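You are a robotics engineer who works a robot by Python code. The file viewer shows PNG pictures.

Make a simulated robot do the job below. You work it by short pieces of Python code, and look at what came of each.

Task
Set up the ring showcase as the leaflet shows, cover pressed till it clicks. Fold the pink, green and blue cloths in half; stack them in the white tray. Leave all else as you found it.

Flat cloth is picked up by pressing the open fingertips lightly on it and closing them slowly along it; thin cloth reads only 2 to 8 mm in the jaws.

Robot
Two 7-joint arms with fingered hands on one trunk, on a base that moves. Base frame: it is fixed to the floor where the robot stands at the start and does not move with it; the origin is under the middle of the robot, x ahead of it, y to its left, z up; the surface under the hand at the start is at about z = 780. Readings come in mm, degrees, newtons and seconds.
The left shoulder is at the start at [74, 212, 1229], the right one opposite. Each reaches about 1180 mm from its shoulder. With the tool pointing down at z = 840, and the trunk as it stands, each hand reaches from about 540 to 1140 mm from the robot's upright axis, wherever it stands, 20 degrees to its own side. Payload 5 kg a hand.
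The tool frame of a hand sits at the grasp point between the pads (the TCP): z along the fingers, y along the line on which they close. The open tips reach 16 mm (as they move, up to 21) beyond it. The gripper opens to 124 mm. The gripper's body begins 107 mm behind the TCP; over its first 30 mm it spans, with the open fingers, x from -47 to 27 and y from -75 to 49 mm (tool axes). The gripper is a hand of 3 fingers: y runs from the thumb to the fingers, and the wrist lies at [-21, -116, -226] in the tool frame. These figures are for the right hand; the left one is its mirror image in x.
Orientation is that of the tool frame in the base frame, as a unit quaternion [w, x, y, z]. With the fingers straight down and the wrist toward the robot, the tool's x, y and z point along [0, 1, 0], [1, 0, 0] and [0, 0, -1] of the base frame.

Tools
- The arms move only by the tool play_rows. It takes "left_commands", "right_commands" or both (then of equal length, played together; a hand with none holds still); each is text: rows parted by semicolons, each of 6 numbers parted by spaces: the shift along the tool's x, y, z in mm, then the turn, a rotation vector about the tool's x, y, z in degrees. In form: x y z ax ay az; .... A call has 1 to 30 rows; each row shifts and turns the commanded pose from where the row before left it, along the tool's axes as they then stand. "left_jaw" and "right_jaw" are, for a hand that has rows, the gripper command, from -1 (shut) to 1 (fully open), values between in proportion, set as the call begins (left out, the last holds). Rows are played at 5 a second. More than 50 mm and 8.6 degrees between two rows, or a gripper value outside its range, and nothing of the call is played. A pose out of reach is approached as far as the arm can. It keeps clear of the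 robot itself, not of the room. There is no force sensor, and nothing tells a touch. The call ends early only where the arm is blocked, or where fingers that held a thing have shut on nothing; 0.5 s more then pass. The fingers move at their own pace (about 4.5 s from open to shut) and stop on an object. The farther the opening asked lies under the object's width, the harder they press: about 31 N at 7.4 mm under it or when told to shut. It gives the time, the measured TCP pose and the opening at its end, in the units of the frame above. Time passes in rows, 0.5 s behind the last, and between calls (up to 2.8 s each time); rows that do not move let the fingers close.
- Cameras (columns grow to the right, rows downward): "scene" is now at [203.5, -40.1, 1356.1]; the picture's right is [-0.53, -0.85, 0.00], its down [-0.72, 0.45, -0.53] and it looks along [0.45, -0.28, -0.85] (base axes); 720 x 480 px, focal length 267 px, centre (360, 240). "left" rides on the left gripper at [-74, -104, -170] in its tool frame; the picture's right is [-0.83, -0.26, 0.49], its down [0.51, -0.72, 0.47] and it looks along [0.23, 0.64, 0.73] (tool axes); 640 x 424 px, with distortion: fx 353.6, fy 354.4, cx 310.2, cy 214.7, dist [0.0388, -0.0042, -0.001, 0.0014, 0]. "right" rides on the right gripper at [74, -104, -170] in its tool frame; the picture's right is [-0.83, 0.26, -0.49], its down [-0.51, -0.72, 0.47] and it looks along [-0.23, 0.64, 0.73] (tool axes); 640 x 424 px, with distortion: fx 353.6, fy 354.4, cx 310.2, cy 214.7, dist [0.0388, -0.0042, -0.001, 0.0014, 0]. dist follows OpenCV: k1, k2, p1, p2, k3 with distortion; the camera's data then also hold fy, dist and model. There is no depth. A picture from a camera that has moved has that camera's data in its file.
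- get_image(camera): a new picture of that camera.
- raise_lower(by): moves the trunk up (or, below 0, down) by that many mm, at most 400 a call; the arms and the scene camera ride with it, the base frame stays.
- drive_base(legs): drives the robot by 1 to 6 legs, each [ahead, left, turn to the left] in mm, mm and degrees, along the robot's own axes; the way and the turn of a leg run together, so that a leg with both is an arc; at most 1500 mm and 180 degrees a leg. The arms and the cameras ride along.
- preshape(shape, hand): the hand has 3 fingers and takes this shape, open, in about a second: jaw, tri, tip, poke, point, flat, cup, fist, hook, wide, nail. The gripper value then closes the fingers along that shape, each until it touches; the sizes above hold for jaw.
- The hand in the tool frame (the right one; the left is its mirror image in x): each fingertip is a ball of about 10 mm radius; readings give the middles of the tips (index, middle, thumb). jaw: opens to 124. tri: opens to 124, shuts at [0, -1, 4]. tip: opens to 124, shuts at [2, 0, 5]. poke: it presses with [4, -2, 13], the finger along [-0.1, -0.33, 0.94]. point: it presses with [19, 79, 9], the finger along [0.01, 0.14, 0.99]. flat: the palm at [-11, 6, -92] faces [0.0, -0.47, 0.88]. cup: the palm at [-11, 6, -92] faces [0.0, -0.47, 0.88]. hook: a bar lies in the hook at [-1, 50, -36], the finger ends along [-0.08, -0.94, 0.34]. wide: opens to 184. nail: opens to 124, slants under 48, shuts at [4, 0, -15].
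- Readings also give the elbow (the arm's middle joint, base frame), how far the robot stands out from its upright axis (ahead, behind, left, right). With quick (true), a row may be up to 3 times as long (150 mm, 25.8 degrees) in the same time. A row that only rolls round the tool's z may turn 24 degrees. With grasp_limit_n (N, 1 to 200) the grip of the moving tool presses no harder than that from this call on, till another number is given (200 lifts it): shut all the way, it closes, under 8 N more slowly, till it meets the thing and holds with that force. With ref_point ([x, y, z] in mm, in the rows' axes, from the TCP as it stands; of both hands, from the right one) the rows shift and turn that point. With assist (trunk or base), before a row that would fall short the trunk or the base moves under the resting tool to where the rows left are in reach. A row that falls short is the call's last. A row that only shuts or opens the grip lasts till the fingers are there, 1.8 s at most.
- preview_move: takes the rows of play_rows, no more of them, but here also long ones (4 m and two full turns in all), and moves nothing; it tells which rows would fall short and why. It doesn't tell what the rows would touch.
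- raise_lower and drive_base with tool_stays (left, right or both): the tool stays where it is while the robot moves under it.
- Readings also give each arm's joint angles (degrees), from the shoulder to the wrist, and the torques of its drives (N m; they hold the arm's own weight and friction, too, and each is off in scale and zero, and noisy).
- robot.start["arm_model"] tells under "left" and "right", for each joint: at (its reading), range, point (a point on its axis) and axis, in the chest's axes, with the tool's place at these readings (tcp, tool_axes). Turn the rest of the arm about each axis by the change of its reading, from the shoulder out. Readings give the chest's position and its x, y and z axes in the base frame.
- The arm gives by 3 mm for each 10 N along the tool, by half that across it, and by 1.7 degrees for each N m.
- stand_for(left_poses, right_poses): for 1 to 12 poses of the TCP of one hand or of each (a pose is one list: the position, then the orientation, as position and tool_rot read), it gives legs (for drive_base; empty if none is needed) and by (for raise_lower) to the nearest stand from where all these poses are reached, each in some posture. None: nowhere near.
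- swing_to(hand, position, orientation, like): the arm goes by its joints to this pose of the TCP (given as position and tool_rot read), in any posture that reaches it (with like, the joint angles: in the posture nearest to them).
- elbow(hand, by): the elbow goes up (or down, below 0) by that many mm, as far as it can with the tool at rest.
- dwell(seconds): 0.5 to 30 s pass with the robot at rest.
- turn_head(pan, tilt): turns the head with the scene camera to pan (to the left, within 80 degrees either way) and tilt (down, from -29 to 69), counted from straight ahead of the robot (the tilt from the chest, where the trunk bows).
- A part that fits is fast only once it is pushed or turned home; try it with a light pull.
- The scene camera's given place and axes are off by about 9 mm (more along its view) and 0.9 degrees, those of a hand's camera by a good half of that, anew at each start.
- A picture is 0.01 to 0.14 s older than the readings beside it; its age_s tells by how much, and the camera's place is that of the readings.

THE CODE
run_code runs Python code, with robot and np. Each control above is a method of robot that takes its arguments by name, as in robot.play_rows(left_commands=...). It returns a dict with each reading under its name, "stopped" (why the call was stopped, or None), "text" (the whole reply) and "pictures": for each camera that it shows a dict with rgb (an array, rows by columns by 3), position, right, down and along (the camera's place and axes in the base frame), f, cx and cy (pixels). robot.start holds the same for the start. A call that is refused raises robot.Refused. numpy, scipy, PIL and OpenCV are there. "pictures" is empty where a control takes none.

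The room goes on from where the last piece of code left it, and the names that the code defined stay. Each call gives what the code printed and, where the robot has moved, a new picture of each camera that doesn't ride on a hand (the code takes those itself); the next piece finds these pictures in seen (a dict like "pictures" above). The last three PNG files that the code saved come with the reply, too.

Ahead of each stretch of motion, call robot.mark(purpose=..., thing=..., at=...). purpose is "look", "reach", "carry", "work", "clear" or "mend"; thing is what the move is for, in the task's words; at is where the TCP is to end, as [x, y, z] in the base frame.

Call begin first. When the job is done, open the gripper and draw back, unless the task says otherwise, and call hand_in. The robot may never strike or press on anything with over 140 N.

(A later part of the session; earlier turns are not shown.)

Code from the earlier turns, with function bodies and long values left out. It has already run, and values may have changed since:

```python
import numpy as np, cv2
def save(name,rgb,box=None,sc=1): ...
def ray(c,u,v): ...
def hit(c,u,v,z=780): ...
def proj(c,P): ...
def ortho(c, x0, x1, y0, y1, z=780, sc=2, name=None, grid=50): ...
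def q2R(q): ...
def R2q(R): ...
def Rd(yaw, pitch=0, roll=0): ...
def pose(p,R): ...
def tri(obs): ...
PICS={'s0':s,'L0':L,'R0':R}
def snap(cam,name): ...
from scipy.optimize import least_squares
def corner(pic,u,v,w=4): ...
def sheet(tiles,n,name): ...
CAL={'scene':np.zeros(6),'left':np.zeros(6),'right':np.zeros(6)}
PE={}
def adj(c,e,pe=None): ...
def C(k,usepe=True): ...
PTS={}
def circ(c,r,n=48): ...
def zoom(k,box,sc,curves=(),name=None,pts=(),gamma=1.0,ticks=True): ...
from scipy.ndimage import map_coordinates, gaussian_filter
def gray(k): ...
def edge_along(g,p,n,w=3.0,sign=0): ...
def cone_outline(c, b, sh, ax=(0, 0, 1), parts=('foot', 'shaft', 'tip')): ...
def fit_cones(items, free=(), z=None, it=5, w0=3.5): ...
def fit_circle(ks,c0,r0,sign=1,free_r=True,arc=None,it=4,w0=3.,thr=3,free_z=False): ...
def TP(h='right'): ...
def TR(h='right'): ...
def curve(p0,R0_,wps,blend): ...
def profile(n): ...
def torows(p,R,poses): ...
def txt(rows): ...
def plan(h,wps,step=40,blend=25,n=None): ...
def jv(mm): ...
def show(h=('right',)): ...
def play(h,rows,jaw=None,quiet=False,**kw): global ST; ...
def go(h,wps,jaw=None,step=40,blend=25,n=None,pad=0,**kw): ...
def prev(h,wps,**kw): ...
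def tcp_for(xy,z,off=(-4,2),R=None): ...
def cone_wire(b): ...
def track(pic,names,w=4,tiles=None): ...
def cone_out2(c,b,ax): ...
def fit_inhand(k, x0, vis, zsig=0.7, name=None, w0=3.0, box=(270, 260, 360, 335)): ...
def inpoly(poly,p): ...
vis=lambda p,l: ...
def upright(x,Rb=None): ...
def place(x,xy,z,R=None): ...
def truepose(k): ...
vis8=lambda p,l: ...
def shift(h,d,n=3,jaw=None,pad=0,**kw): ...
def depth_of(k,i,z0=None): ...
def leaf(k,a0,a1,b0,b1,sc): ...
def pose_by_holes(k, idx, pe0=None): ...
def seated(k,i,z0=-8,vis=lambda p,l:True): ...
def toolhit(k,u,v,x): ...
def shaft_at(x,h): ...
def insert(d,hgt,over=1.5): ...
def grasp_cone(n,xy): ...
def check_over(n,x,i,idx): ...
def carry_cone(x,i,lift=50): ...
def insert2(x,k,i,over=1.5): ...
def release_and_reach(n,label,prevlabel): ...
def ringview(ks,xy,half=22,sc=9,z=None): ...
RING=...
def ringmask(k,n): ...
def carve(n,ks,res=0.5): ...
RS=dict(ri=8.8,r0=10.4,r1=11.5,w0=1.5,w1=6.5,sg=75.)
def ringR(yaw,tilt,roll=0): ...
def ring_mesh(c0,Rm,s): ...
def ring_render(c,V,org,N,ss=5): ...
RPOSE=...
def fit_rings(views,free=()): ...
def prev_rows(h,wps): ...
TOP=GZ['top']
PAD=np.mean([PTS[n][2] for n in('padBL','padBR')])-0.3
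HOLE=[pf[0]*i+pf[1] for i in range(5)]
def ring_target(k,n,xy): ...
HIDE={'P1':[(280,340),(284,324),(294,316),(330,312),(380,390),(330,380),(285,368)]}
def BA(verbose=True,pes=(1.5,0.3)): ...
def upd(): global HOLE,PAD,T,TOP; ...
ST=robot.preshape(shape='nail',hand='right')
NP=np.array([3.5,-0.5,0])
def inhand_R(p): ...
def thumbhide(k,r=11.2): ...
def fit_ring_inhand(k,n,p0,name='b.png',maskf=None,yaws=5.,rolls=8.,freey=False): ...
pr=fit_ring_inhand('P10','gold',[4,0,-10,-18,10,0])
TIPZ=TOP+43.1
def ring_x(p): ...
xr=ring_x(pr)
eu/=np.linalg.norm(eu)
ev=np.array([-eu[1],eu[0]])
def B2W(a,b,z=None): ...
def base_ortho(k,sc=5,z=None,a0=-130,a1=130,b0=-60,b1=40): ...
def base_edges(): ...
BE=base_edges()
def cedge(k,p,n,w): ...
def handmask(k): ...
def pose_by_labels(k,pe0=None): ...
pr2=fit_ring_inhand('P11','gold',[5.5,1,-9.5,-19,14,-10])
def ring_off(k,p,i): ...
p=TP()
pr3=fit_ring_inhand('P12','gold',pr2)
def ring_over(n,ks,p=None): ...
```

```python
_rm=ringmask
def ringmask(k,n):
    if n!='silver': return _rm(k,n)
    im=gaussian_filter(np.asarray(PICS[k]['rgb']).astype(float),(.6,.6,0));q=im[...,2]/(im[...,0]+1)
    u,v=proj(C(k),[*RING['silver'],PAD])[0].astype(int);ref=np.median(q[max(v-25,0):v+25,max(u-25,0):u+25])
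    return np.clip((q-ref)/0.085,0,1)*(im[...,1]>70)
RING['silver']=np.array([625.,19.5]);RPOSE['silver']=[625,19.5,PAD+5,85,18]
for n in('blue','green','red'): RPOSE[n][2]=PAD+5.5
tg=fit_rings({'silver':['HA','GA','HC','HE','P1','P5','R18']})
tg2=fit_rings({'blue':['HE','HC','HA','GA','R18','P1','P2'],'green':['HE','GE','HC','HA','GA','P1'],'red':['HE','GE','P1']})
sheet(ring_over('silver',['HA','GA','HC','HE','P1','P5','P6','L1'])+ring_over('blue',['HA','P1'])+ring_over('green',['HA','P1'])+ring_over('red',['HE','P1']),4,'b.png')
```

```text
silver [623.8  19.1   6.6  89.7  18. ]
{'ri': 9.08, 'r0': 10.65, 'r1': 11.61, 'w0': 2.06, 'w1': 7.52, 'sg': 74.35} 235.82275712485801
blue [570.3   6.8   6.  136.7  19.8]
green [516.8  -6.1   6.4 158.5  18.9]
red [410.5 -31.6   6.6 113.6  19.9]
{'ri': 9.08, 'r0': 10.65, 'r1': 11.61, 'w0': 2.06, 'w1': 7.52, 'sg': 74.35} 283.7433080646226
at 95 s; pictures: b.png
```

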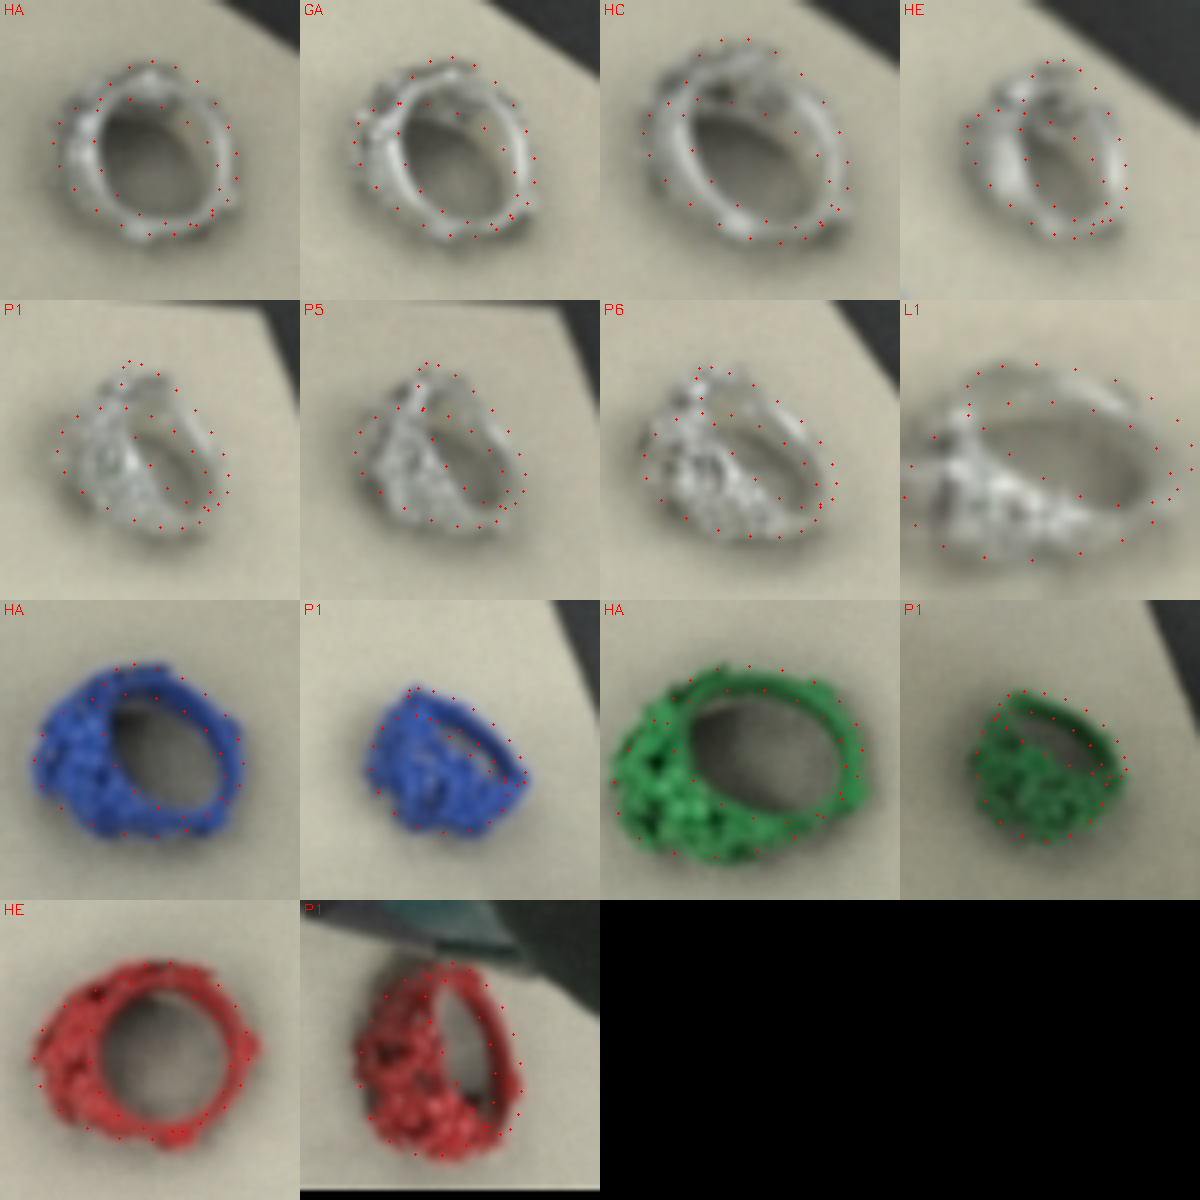

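```python
for x in(10,13,16): print('IP dot',toolhit('P6',292,370,x),toolhit('P13',292,367,x),toolhit('P12',297,345,x))
print('tips',PICS['P6']['tips'][2],PICS['P13']['tips'][2],PICS['P12']['tips'][2])
for x in(10,13,16): print('jaw IP dot',toolhit('R3',296,342,x),toolhit('R7',302,315,x))
snap('scene','s9')
a=zoom('s9',(350,150,410,205),14,gamma=.7,pts=[truepose('P13')[0]+truepose('P13')[1]@t for t in PICS['P13']['tips']],name='a.png')
save('r.png',PICS['P13']['rgb'],(260,170,440,424),5)
```

```text
IP dot [ 10.  -52.2 -19.5] [ 10.  -49.4 -14.3] [ 10.  -38.3 -12.7]
IP dot [ 13.  -54.6 -26.8] [ 13.  -51.7 -21.5] [ 13.  -41.2 -20. ]
IP dot [ 16.  -56.9 -34. ] [ 16.  -54.1 -28.8] [ 16.  -44.1 -27.4]
tips [  3.2 -28.  -16.6] [  2.5 -27.  -15.9] [  3.3 -16.8 -16.2]
jaw IP dot [ 10.  -38.1 -13. ] [ 10.  -23.1 -10.4]
jaw IP dot [ 13.  -41.1 -20.5] [ 13.  -26.8 -18. ]
jaw IP dot [ 16.  -44.1 -28. ] [ 16.  -30.5 -25.6]
at 95 s; pictures: a.png, r.png
```

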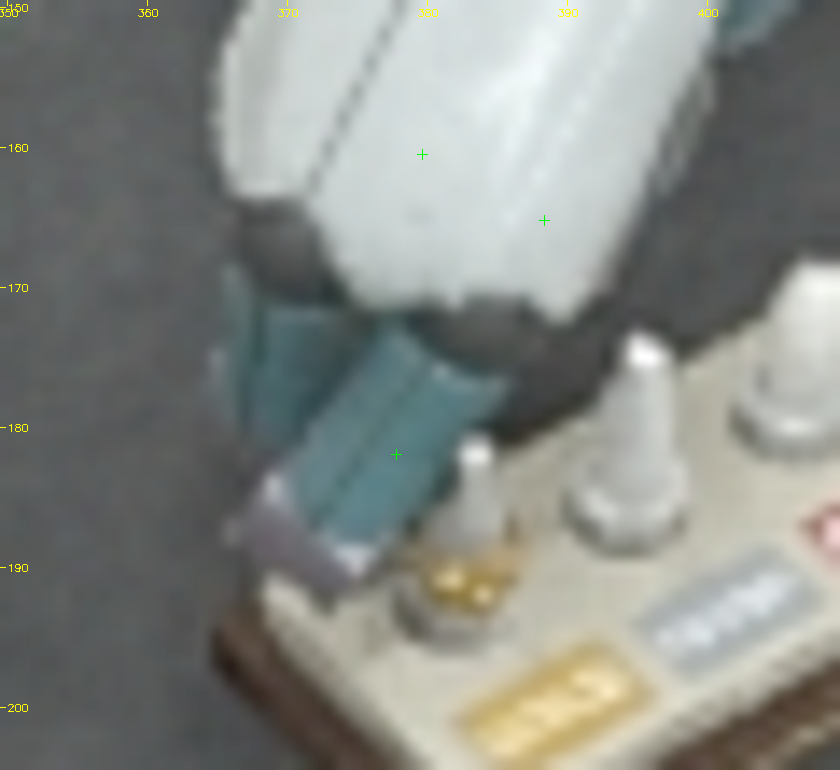

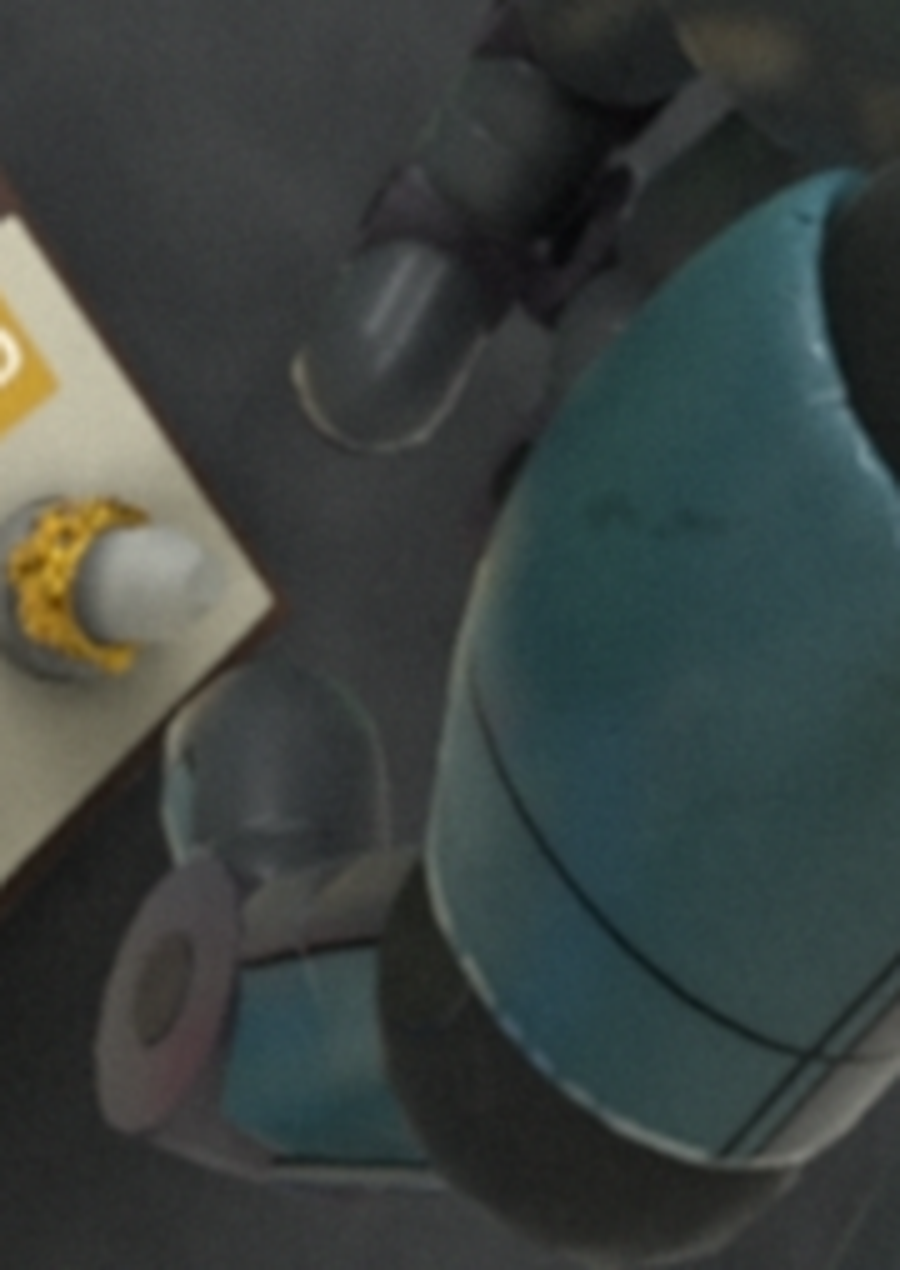

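```python
def pad_pose(k,names=('padBL','padBR','padFL','padFR','greenBR','pinkFR','greenFR','leafBL'),pe0=None):
    p0=np.zeros(6) if pe0 is None else pe0;PE[k]=p0.copy();ob=[];hm=handmask(k)
    for n in names:
        u,v=proj(C(k),PTS[n])[0]
        if not(7<u<632 and 7<v<416) or hm[int(v),int(u)]: continue
        p=corner(k,u,v,5);p=corner(k,*p,4)
        if 1e-3<np.hypot(p[0]-u,p[1]-v)<7: ob.append((n,p))
    if not ob: return None
    f=lambda e:np.concatenate([(proj(adj(PICS[k],CAL['right'],e),PTS[n])[0]-p)/.5 for n,p in ob]+[(e-p0)/np.array([2,2,1.5,.3,.3,.3])])
    so=least_squares(f,p0,loss='soft_l1');PE[k]=so.x;return np.round(so.x,2).tolist(),[n for n,_ in ob],round(float(np.std(so.fun)),2)
def ring_hover(n,yaw,k,via=()):
    xy=np.array(RPOSE[n][:2]);R_=Rd(yaw)
    robot.mark(purpose='reach',thing=n+' ring',at=(np.r_[xy,777]-R_@NP).tolist())
    go('right',list(via)+[(np.r_[xy,850]-R_@NP,R_),(np.r_[xy,812]-R_@NP,R_)],jaw=34,step=46,blend=25)
    snap('right',k);print(pad_pose(k))
    c=C(k,False);tp=PICS[k]['tips']
    HIDE[k]=[tuple(p) for p in thumbhide(k)]
    old=list(RPOSE[n]);fit_rings({n:[k]});new=np.array(RPOSE[n]);RPOSE[n]=old
    c=C(k);xy2=hit(c,*proj(c,new[:3])[0],PAD+5.8)[:2];print('true',xy2,'before',old[:2])
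    p=RPOSE[n];V=ring_mesh(np.r_[xy2,PAD+5.8],ringR(p[3],p[4]),RS)
    zoom(k,(200,170,400,424),4,[V[::2,[1,4]].reshape(-1,3)],'a.png',gamma=.8)
    return xy2-PE[k][:2]
sxy=ring_hover('silver',-22,'S1',via=[(TP()+[5,25,8],upright(xr,Rd(115))),(np.array([560,-90,868.]),Rd(30))])
```

```text
right t 99.6 p [621.9  15.9 812.3] yaw -21.8 z-axis [0.0, 0.0, -1.0] gap 32.5 [[4.0, 27.0, -13.7], [-12.1, -3.8, -56.0], [3.1, -27.7, -15.8]] q [112.5, 31.2, -105.7, 98.6, 45.9, -83.4, 110.4] tau [42.77, 0.05, 20.32, 1.52, -1.46, -0.28, 0.29] stopped None
([-0.51, -3.06, -1.19, -0.08, 0.11, -0.06], ['padBL', 'leafBL'], 0.56)
silver [623.7  18.    4.8  90.1  14.1]
{'ri': 9.08, 'r0': 10.65, 'r1': 11.61, 'w0': 2.06, 'w1': 7.52, 'sg': 74.35} 29.548482629367154
true [623.3  18.5] before [np.float64(623.8390816882619), np.float64(19.114360156796714)]
at 100 s; pictures: scene, a.png
```

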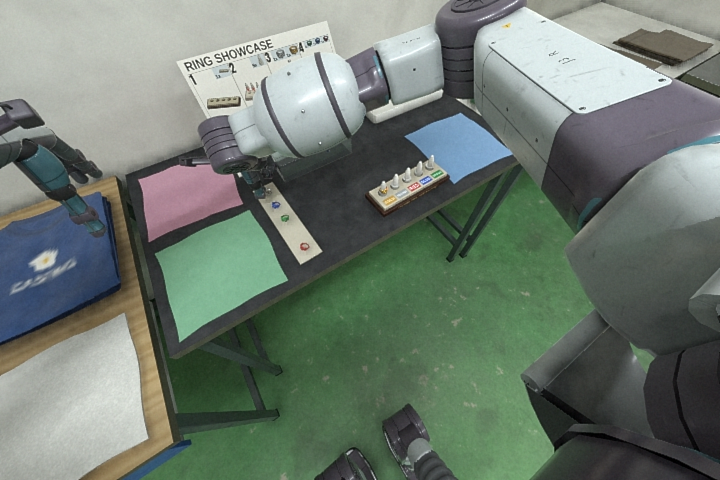

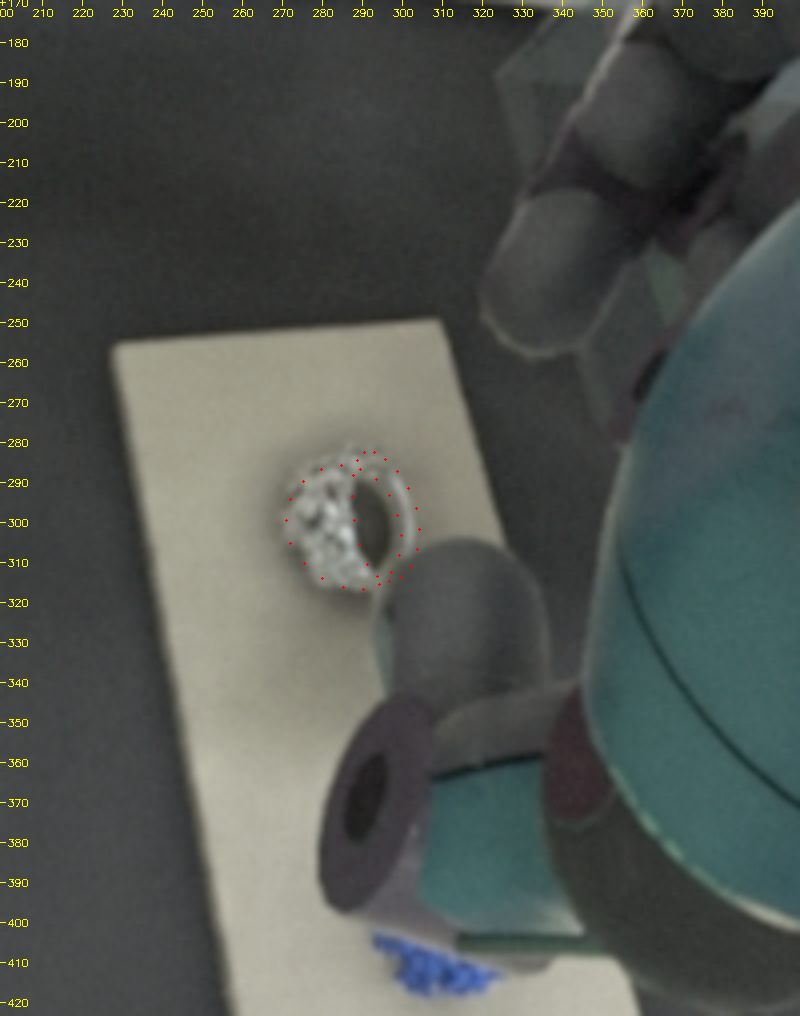

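```python
def lean(yaw,tx=0,ty=0):   # hand's top leans by tx, ty degrees toward tool x, y
    return upright([0,0,0,np.tan(np.radians(-tx)),np.tan(np.radians(-ty))],Rd(yaw))
def ring_down(xy,yaw,k,kprev,ty=-1.5,over=1.3):
    R_=lean(yaw,0,ty);tp=np.array(ST['right_fingertips']);mid=(tp[0]+tp[2])/2
    low=max((R_@tp[0])[2]*-1,(R_@tp[2])[2]*-1)
    zc=PAD-PE[kprev][2]+10.2+low
    ctr=R_@np.array([mid[0],mid[1],mid[2]+5])
    go('right',[(np.r_[xy-ctr[:2],zc-over],R_)],step=12);print('contact expected',round(zc,1),'command',round(zc-over,1))
    snap('right',k);PE[k]=PE[kprev].copy()
    zoom(k,(270,190,400,400),5,[],'a.png',gamma=.7,pts=[truepose(k)[0]+truepose(k)[1]@t for t in PICS[k]['tips']])
print(lean(0,10,0)[:,2],lean(0,0,10)[:,2])
ring_down(sxy+[0.1,0.3],-22,'S2','S1')
fit_ring_inhand('S2','silver',[3.5,0,-10,22,18,0],freey=True)
```

```text
[ 0.  -0.2 -1. ] [-0.2  0.  -1. ]
right t 100.6 p [623.6  18.6 776.9] yaw -22.0 z-axis [0.021, -0.01, -1.0] gap 32.8 [[4.0, 27.0, -13.7], [-12.1, -3.8, -56.0], [3.1, -27.7, -15.8]] q [109.6, 29.8, -106.4, 96.5, 42.2, -82.7, 112.2] tau [41.75, 0.21, 19.35, 1.79, -1.25, -0.48, 0.31] stopped None
contact expected 778.0 command 776.7
ring in hand [ 1.1  2.4 -6.6 21.3 13.7 -4.8] axis lean (tool x,y) [-14.5   0.5] cost 82.1
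at 101 s; pictures: scene, a.png, b.png
```

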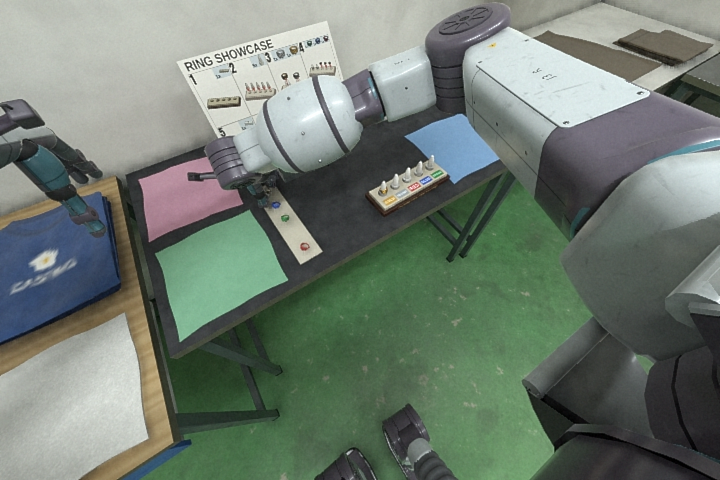

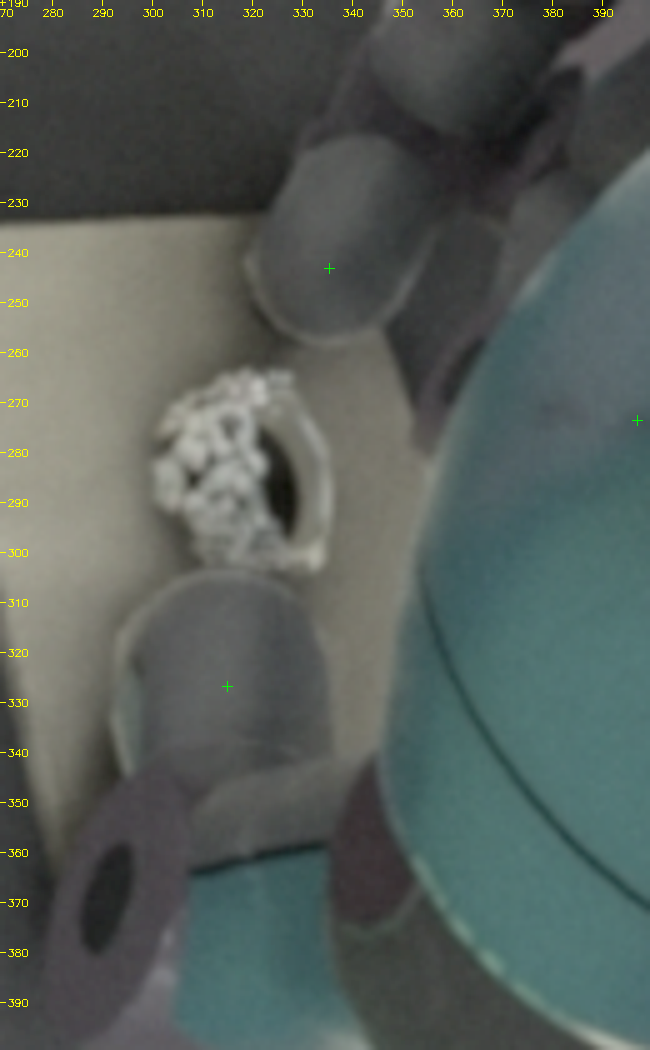

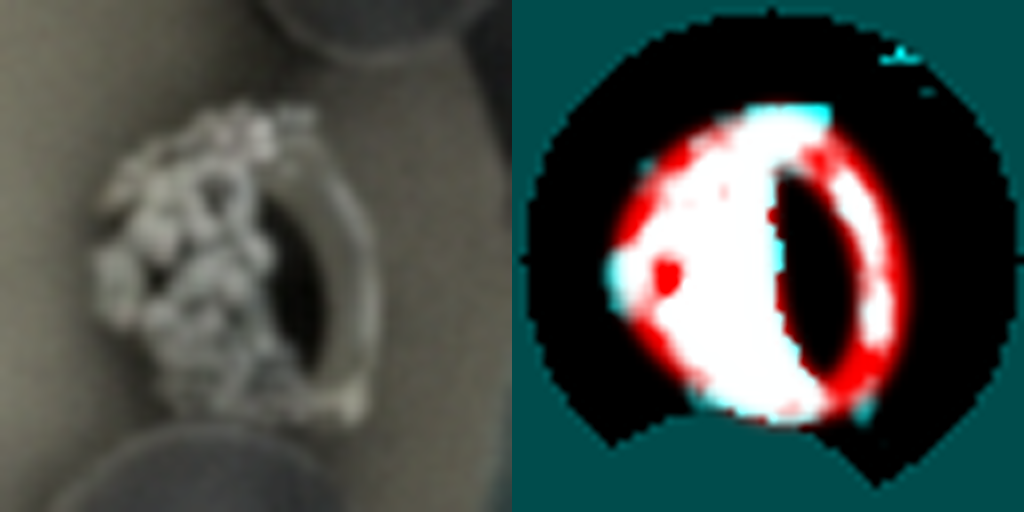

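```python
z0=TP()[2];play('right',[np.array([0,0,2.2,0,0,0])]);print('moved',z0-TP()[2])
if z0-TP()[2]>1.7:
    z0=TP()[2];play('right',[np.array([0,0,1.6,0,0,0])]);print('moved',z0-TP()[2])
play('right',[np.zeros(6)],jaw=0,grasp_limit_n=5)
snap('right','S3')
robot.mark(purpose='carry',thing='silver ring to the SILVER cone',at=[*HOLE[1],TIPZ-18])
play('right',[np.array([0,0,-d,0,0,0]) for d in(3,5,8,8)])
snap('right','S4')
sheet([zoom('S3',(270,220,380,350),6,gamma=.7),zoom('S4',(270,220,380,350),6,gamma=.7)],2,'a.png')
```

```text
right t 101.0 p [623.2  18.6 776.4] yaw -22.0 z-axis [0.023, -0.009, -1.0] gap 33.6 [[3.7, 27.0, -14.6], [-12.1, -3.8, -56.0], [3.1, -27.7, -15.8]] q [109.9, 29.7, -107.0, 96.5, 42.4, -82.3, 112.6] tau [39.64, -0.08, 17.99, 1.33, -1.11, -0.02, 0.33] stopped None
moved 0.5
right t 102.7 p [624.   18.3 775.8] yaw -22.0 z-axis [0.023, -0.009, -1.0] gap 17.6 [[4.6, 17.0, -15.0], [-12.1, -4.3, -64.5], [3.3, -21.4, -16.8]] q [109.8, 29.7, -107.0, 96.4, 42.3, -82.3, 112.6] tau [40.43, -0.33, 17.72, 2.04, -0.87, -0.22, 0.26] stopped None
right t 103.9 p [622.7  18.  797.9] yaw -22.1 z-axis [0.023, -0.009, -1.0] gap 16.8 [[4.8, 17.2, -14.0], [-11.7, -4.3, -67.6], [3.3, -21.4, -16.8]] q [110.9, 30.4, -105.8, 97.9, 43.4, -83.8, 111.6] tau [42.28, -0.52, 20.07, 1.14, -1.35, -0.43, 0.28] stopped None
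at 104 s; pictures: scene, a.png
```

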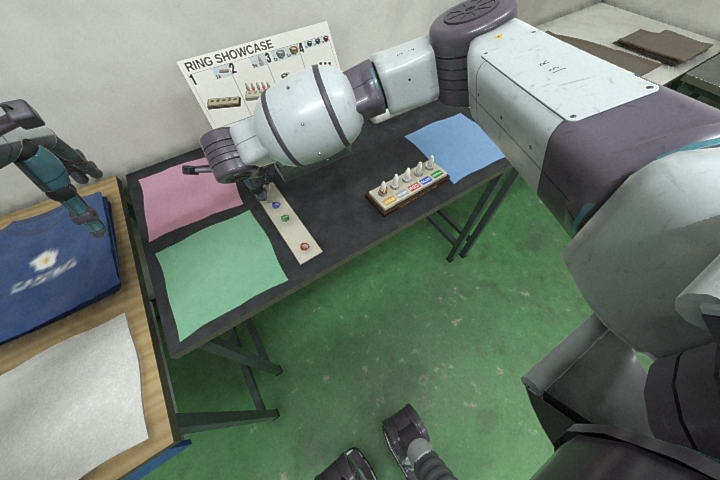

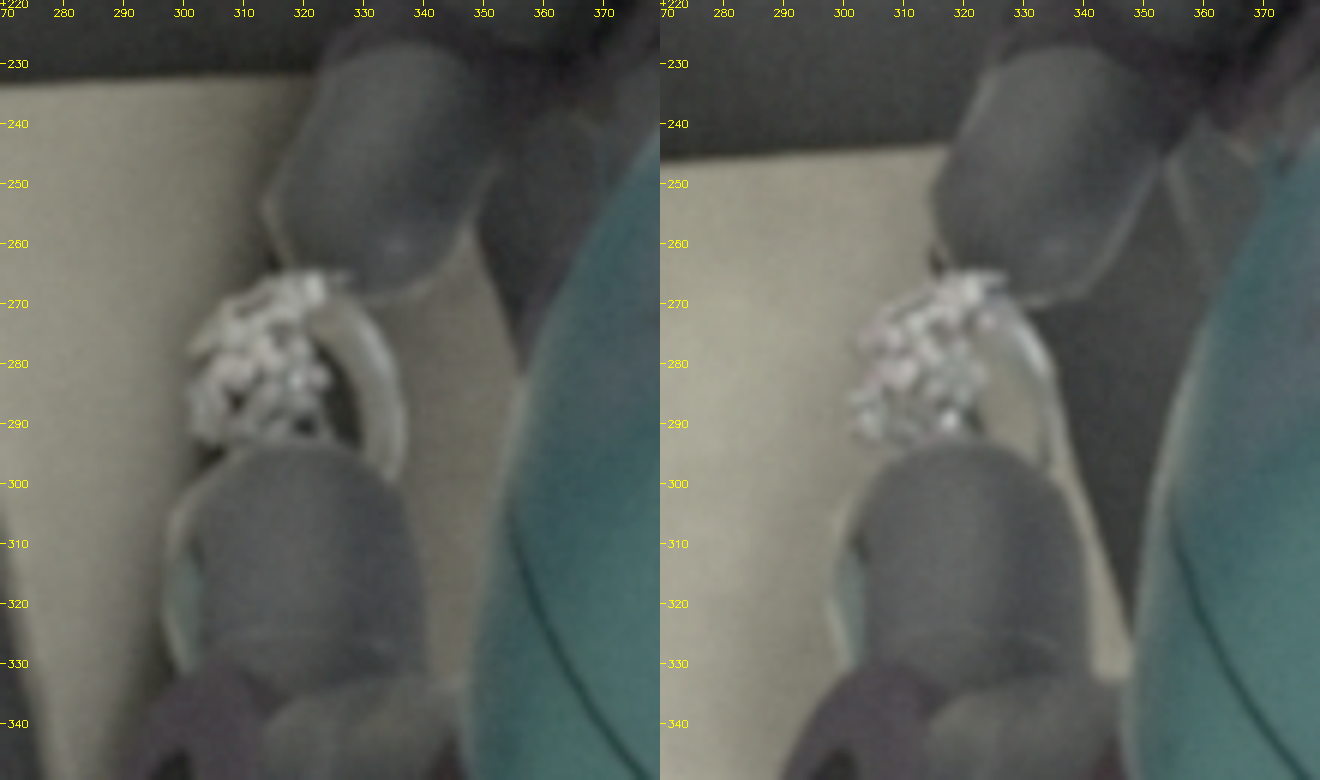

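```python
def inhand_over(k,p,name):
    c=PICS[k];V=ring_mesh(c['tp']+c['tR']@np.array(p[:3]),c['tR']@inhand_R(p),RS);pe=PE.pop(k,None)
    im=zoom(k,(285,245,355,315),9,[V[::2,[1,4]].reshape(-1,3)],name,gamma=.7)
    if pe is not None: PE[k]=pe
    return im
ps=np.array([4.0,-1.5,-10.3,22,19,0])
inhand_over('S4',ps,'b.png')
def carry_ring(p,i,yaw,via,k,damp=(1,0.7),pe=(0,0,0)):
    xr=ring_x(p);xr[3]*=damp[0];xr[4]*=damp[1];Rp=upright(xr,Rd(yaw))
    hov=place(xr,HOLE[i]-np.array(pe[:2]),TIPZ+16,Rp)
    wps=via+[(hov[0]+[0,18,12],Rp),hov]
    rows=plan('right',wps,step=44,blend=25);pv=robot.preview_move(right_commands=txt(rows))['text'];print(len(rows),pv.split('\n')[0])
    assert pv.startswith('every')
    play('right',rows)
    snap('right',k);print(pose_by_labels(k));return ring_off(k,p,i)
d=carry_ring(ps,1,68,[(TP()+[-15,0,40],Rd(-18)),(np.array([540,-150,862.]),Rd(25))],'S5',pe=(1,1.5,0))
inhand_over('S5',ps,'c.png')
zoom('S5',(130,150,400,424),4,[cone_wire([*h,TOP-6.9]) for h in HOLE],'a.png',gamma=.7)
```

```text
15 every row is in reach
right t 107.5 p [ 500.5 -318.4  855.9] yaw 68.8 z-axis [0.315, -0.037, -0.949] gap 15.1 [[5.4, 15.7, -14.0], [-11.6, -2.9, -69.3], [3.0, -21.5, -16.2]] q [129.0, 87.7, -123.2, 120.1, 83.2, -25.9, -31.5] tau [19.75, -6.37, 19.63, 2.36, 0.12, 1.39, 0.39] stopped None
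([1.56, 0.76, -0.65, 0.52, -0.21, -0.34], 60, 0.2)
ring from tip [ 0.6 -0.2 15.8] lean [0.5 1.6] flower 179
at 107 s; pictures: scene, b.png, c.png, a.png
```

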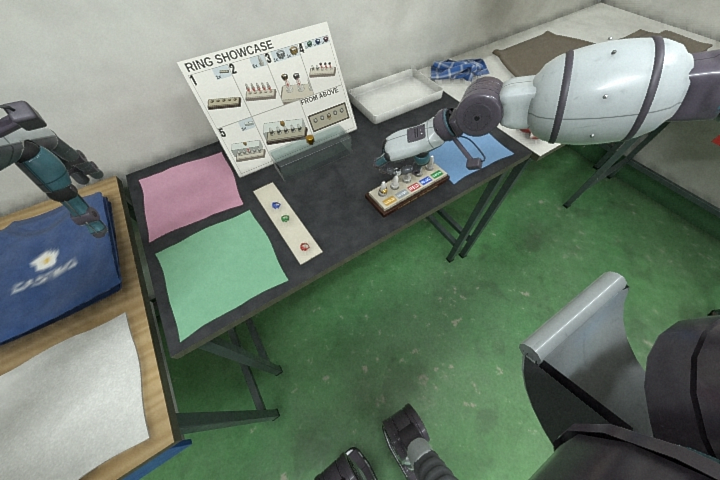

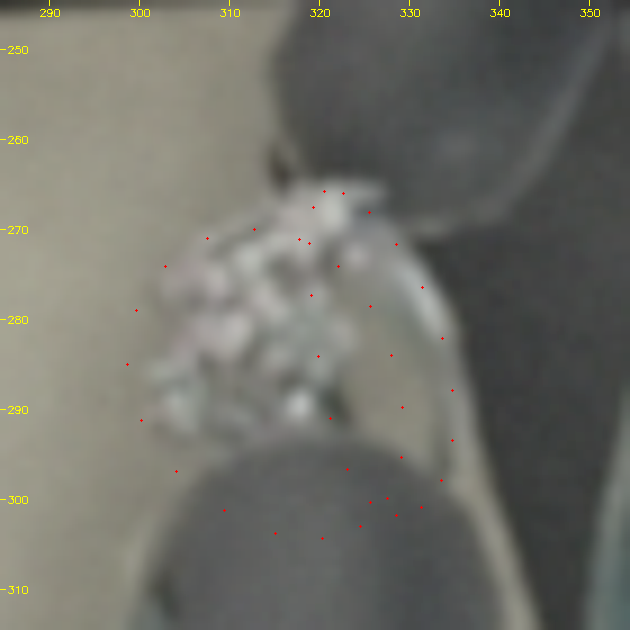

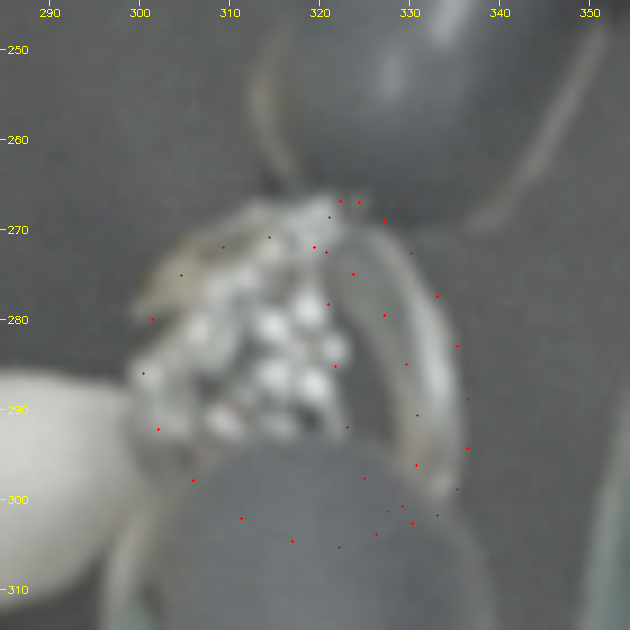

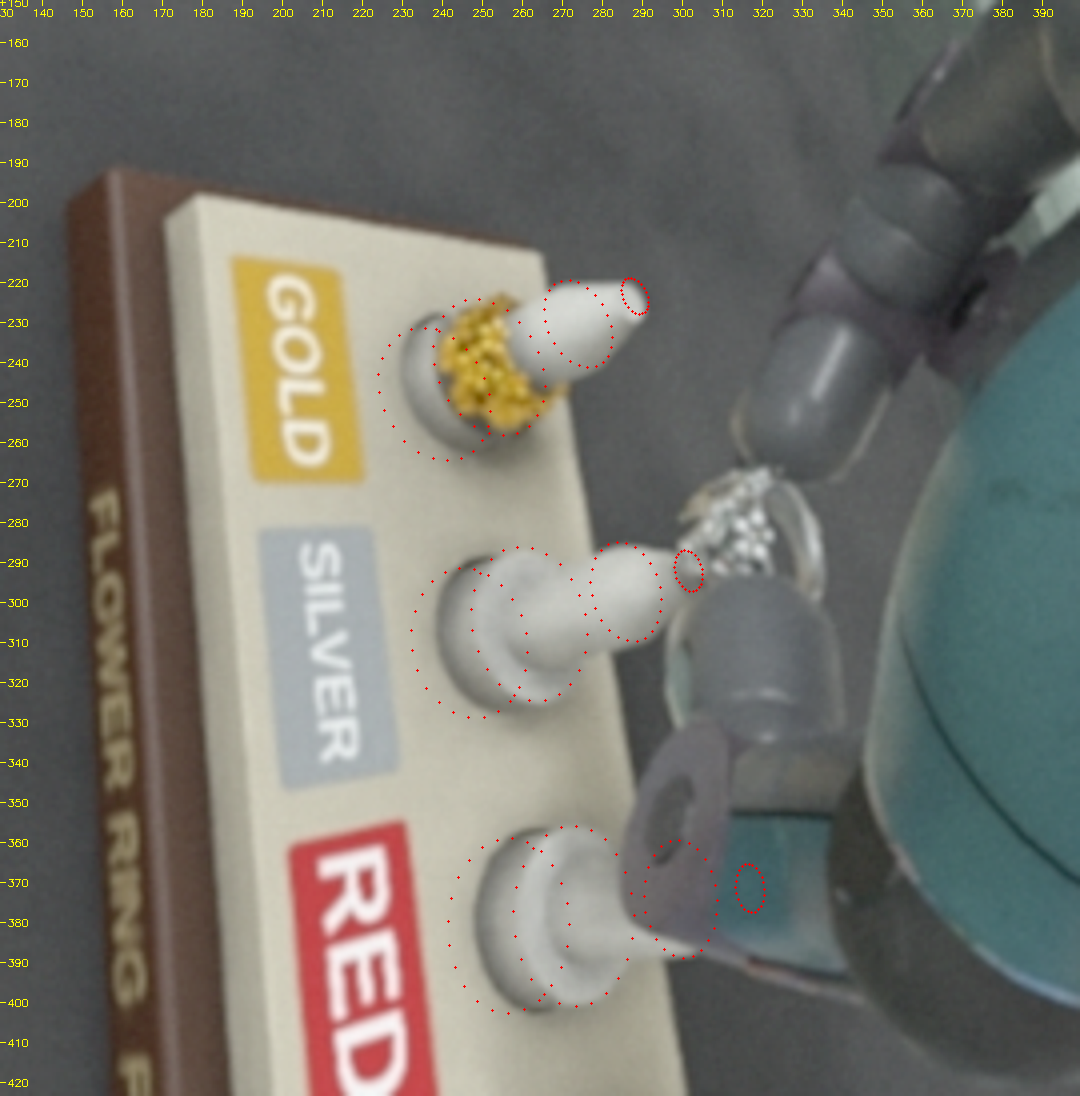

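```python
def thread(d,k,kprev,depth=11):
    p=TP();go('right',[(p+[-d[0],-d[1],-4],TR()),(p+[-d[0],-d[1],-d[2]-depth],TR())],n=6,blend=3)
    snap('right',k);print(pose_by_labels(k,PE[kprev]))
    zoom(k,(250,210,380,400),5,[cone_wire([*h,TOP-6.9])[::2] for h in HOLE],'a.png',gamma=.7)
thread(d+[-0.4,0,0],'S6','S5')
```

```text
right t 108.9 p [ 500.6 -318.4  829.1] yaw 68.7 z-axis [0.314, -0.039, -0.949] gap 15.1 [[5.4, 15.7, -14.0], [-11.6, -2.9, -69.3], [3.0, -21.5, -16.2]] q [126.2, 86.2, -124.0, 118.8, 81.0, -22.5, -30.4] tau [19.83, -5.27, 19.15, 2.47, -0.08, 1.5, 0.42] stopped None
([1.65, 0.7, -0.48, 0.55, -0.3, -0.19], 61, 0.23)
at 109 s; pictures: scene, a.png
```

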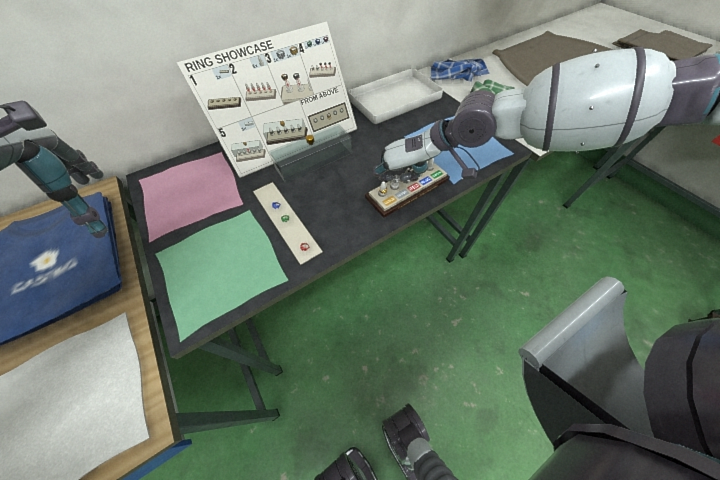

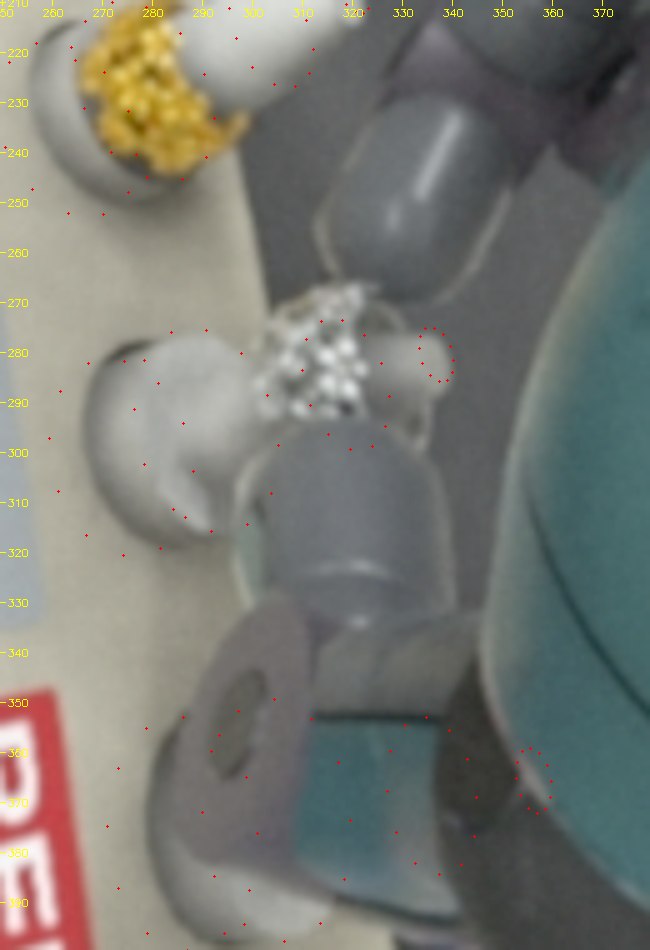

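```python
def let_go(n,k,kprev):
    robot.mark(purpose='clear',thing=n+' ring',at=(TP()+[0,0,32]).tolist())
    play('right',[np.zeros(6)],jaw=31)
    go('right',[(TP()+[0,0,32],TR())],step=16)
    snap('right',k);print(pose_by_labels(k,PE[kprev]))
    zoom(k,(170,190,350,410),4.5,[],'c.png',gamma=.8)
let_go('silver','S7','S6')
```

```text
right t 110.4 p [ 500.5 -318.3  829.2] yaw 68.7 z-axis [0.314, -0.039, -0.949] gap 31.9 [[4.8, 25.9, -14.1], [-11.4, -3.5, -58.2], [3.2, -26.7, -16.3]] q [126.2, 86.2, -124.0, 118.8, 81.0, -22.5, -30.4] tau [19.85, -5.23, 19.01, 2.51, 0.0, 1.4, 0.39] stopped None
right t 111.3 p [ 500.7 -318.1  861.8] yaw 68.7 z-axis [0.314, -0.039, -0.949] gap 31.4 [[4.8, 25.9, -14.1], [-12.2, -3.3, -57.0], [3.4, -26.3, -15.2]] q [127.7, 88.0, -120.9, 120.4, 83.4, -26.8, -31.4] tau [19.02, -6.17, 19.37, 2.06, 0.12, 1.46, 0.34] stopped None
([1.2, 0.73, -0.31, 0.62, -0.31, -0.11], 59, 0.19)
at 111 s; pictures: scene, c.png
```

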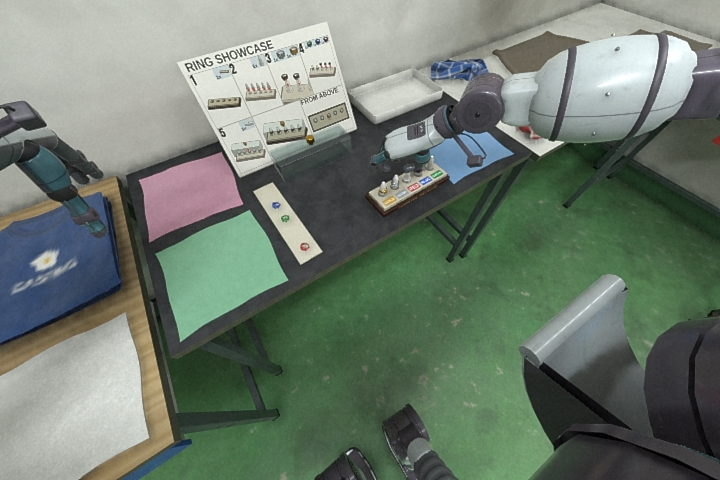

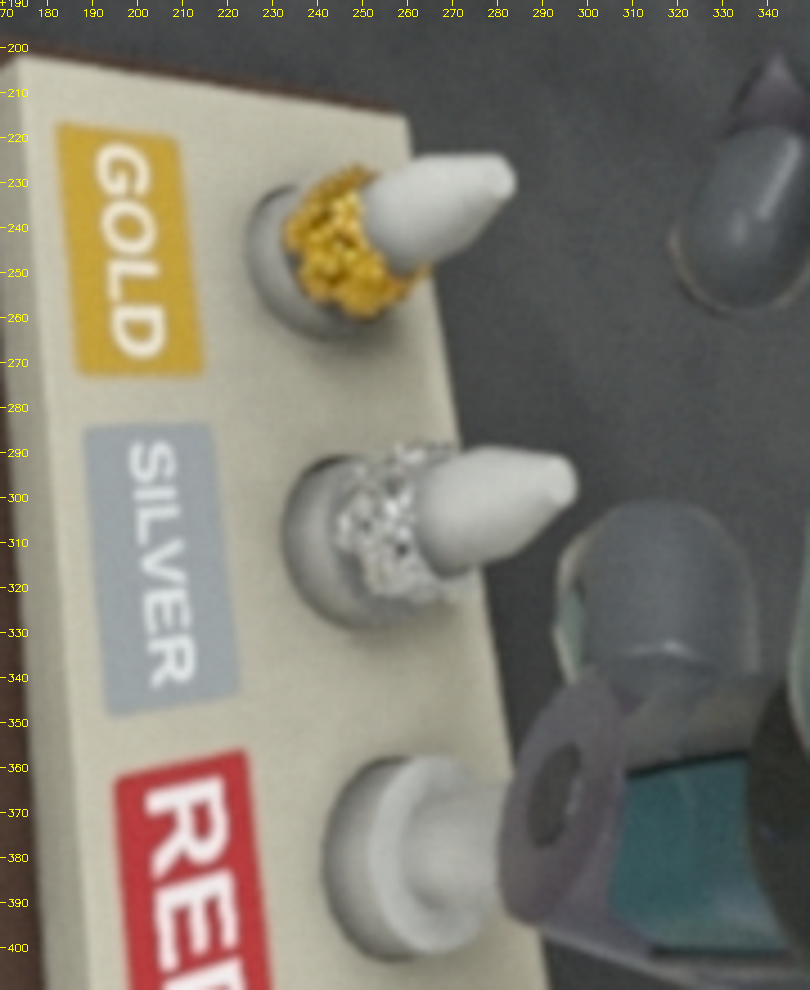

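```python
via=[(TP()+[-5,40,8],lean(60,12,-3))]
xy=np.array(RPOSE['red'][:2]);print(robot.preview_move(right_commands=txt(plan('right',via+[(np.r_[xy,850],Rd(1)),(np.r_[xy,776],Rd(1))],step=46)))['text'])
sxy=ring_hover('red',1,'Q1',via=via)
```

```text
every row is in reach
right fingertips at the last pose, as now bent (base frame): [[436.0, -27.0, 790.0], [406.0, -44.0, 833.0], [384.0, -29.0, 792.0]]
right t 114.2 p [410.3 -35.5 812.2] yaw 1.1 z-axis [0.003, 0.006, -1.0] gap 33.3 [[3.4, 27.2, -14.6], [-12.2, -3.3, -57.0], [3.7, -28.2, -15.9]] q [108.1, 45.8, -108.3, 132.6, 30.6, -85.6, 107.0] tau [32.07, 1.14, 16.76, 4.34, -1.41, -0.27, 0.28] stopped None
([-1.12, -2.33, -0.2, -0.06, 0.32, -0.22], ['padBL', 'padBR', 'padFL', 'greenBR', 'pinkFR', 'leafBL'], 0.62)
red [410.7 -33.6   4.5 108.4  16.5]
{'ri': 9.08, 'r0': 10.65, 'r1': 11.61, 'w0': 2.06, 'w1': 7.52, 'sg': 74.35} 10.293842672940604
true [410.  -33.1] before [np.float64(410.5000373247166), np.float64(-31.562322752431506)]
at 114 s; pictures: scene, a.png
```

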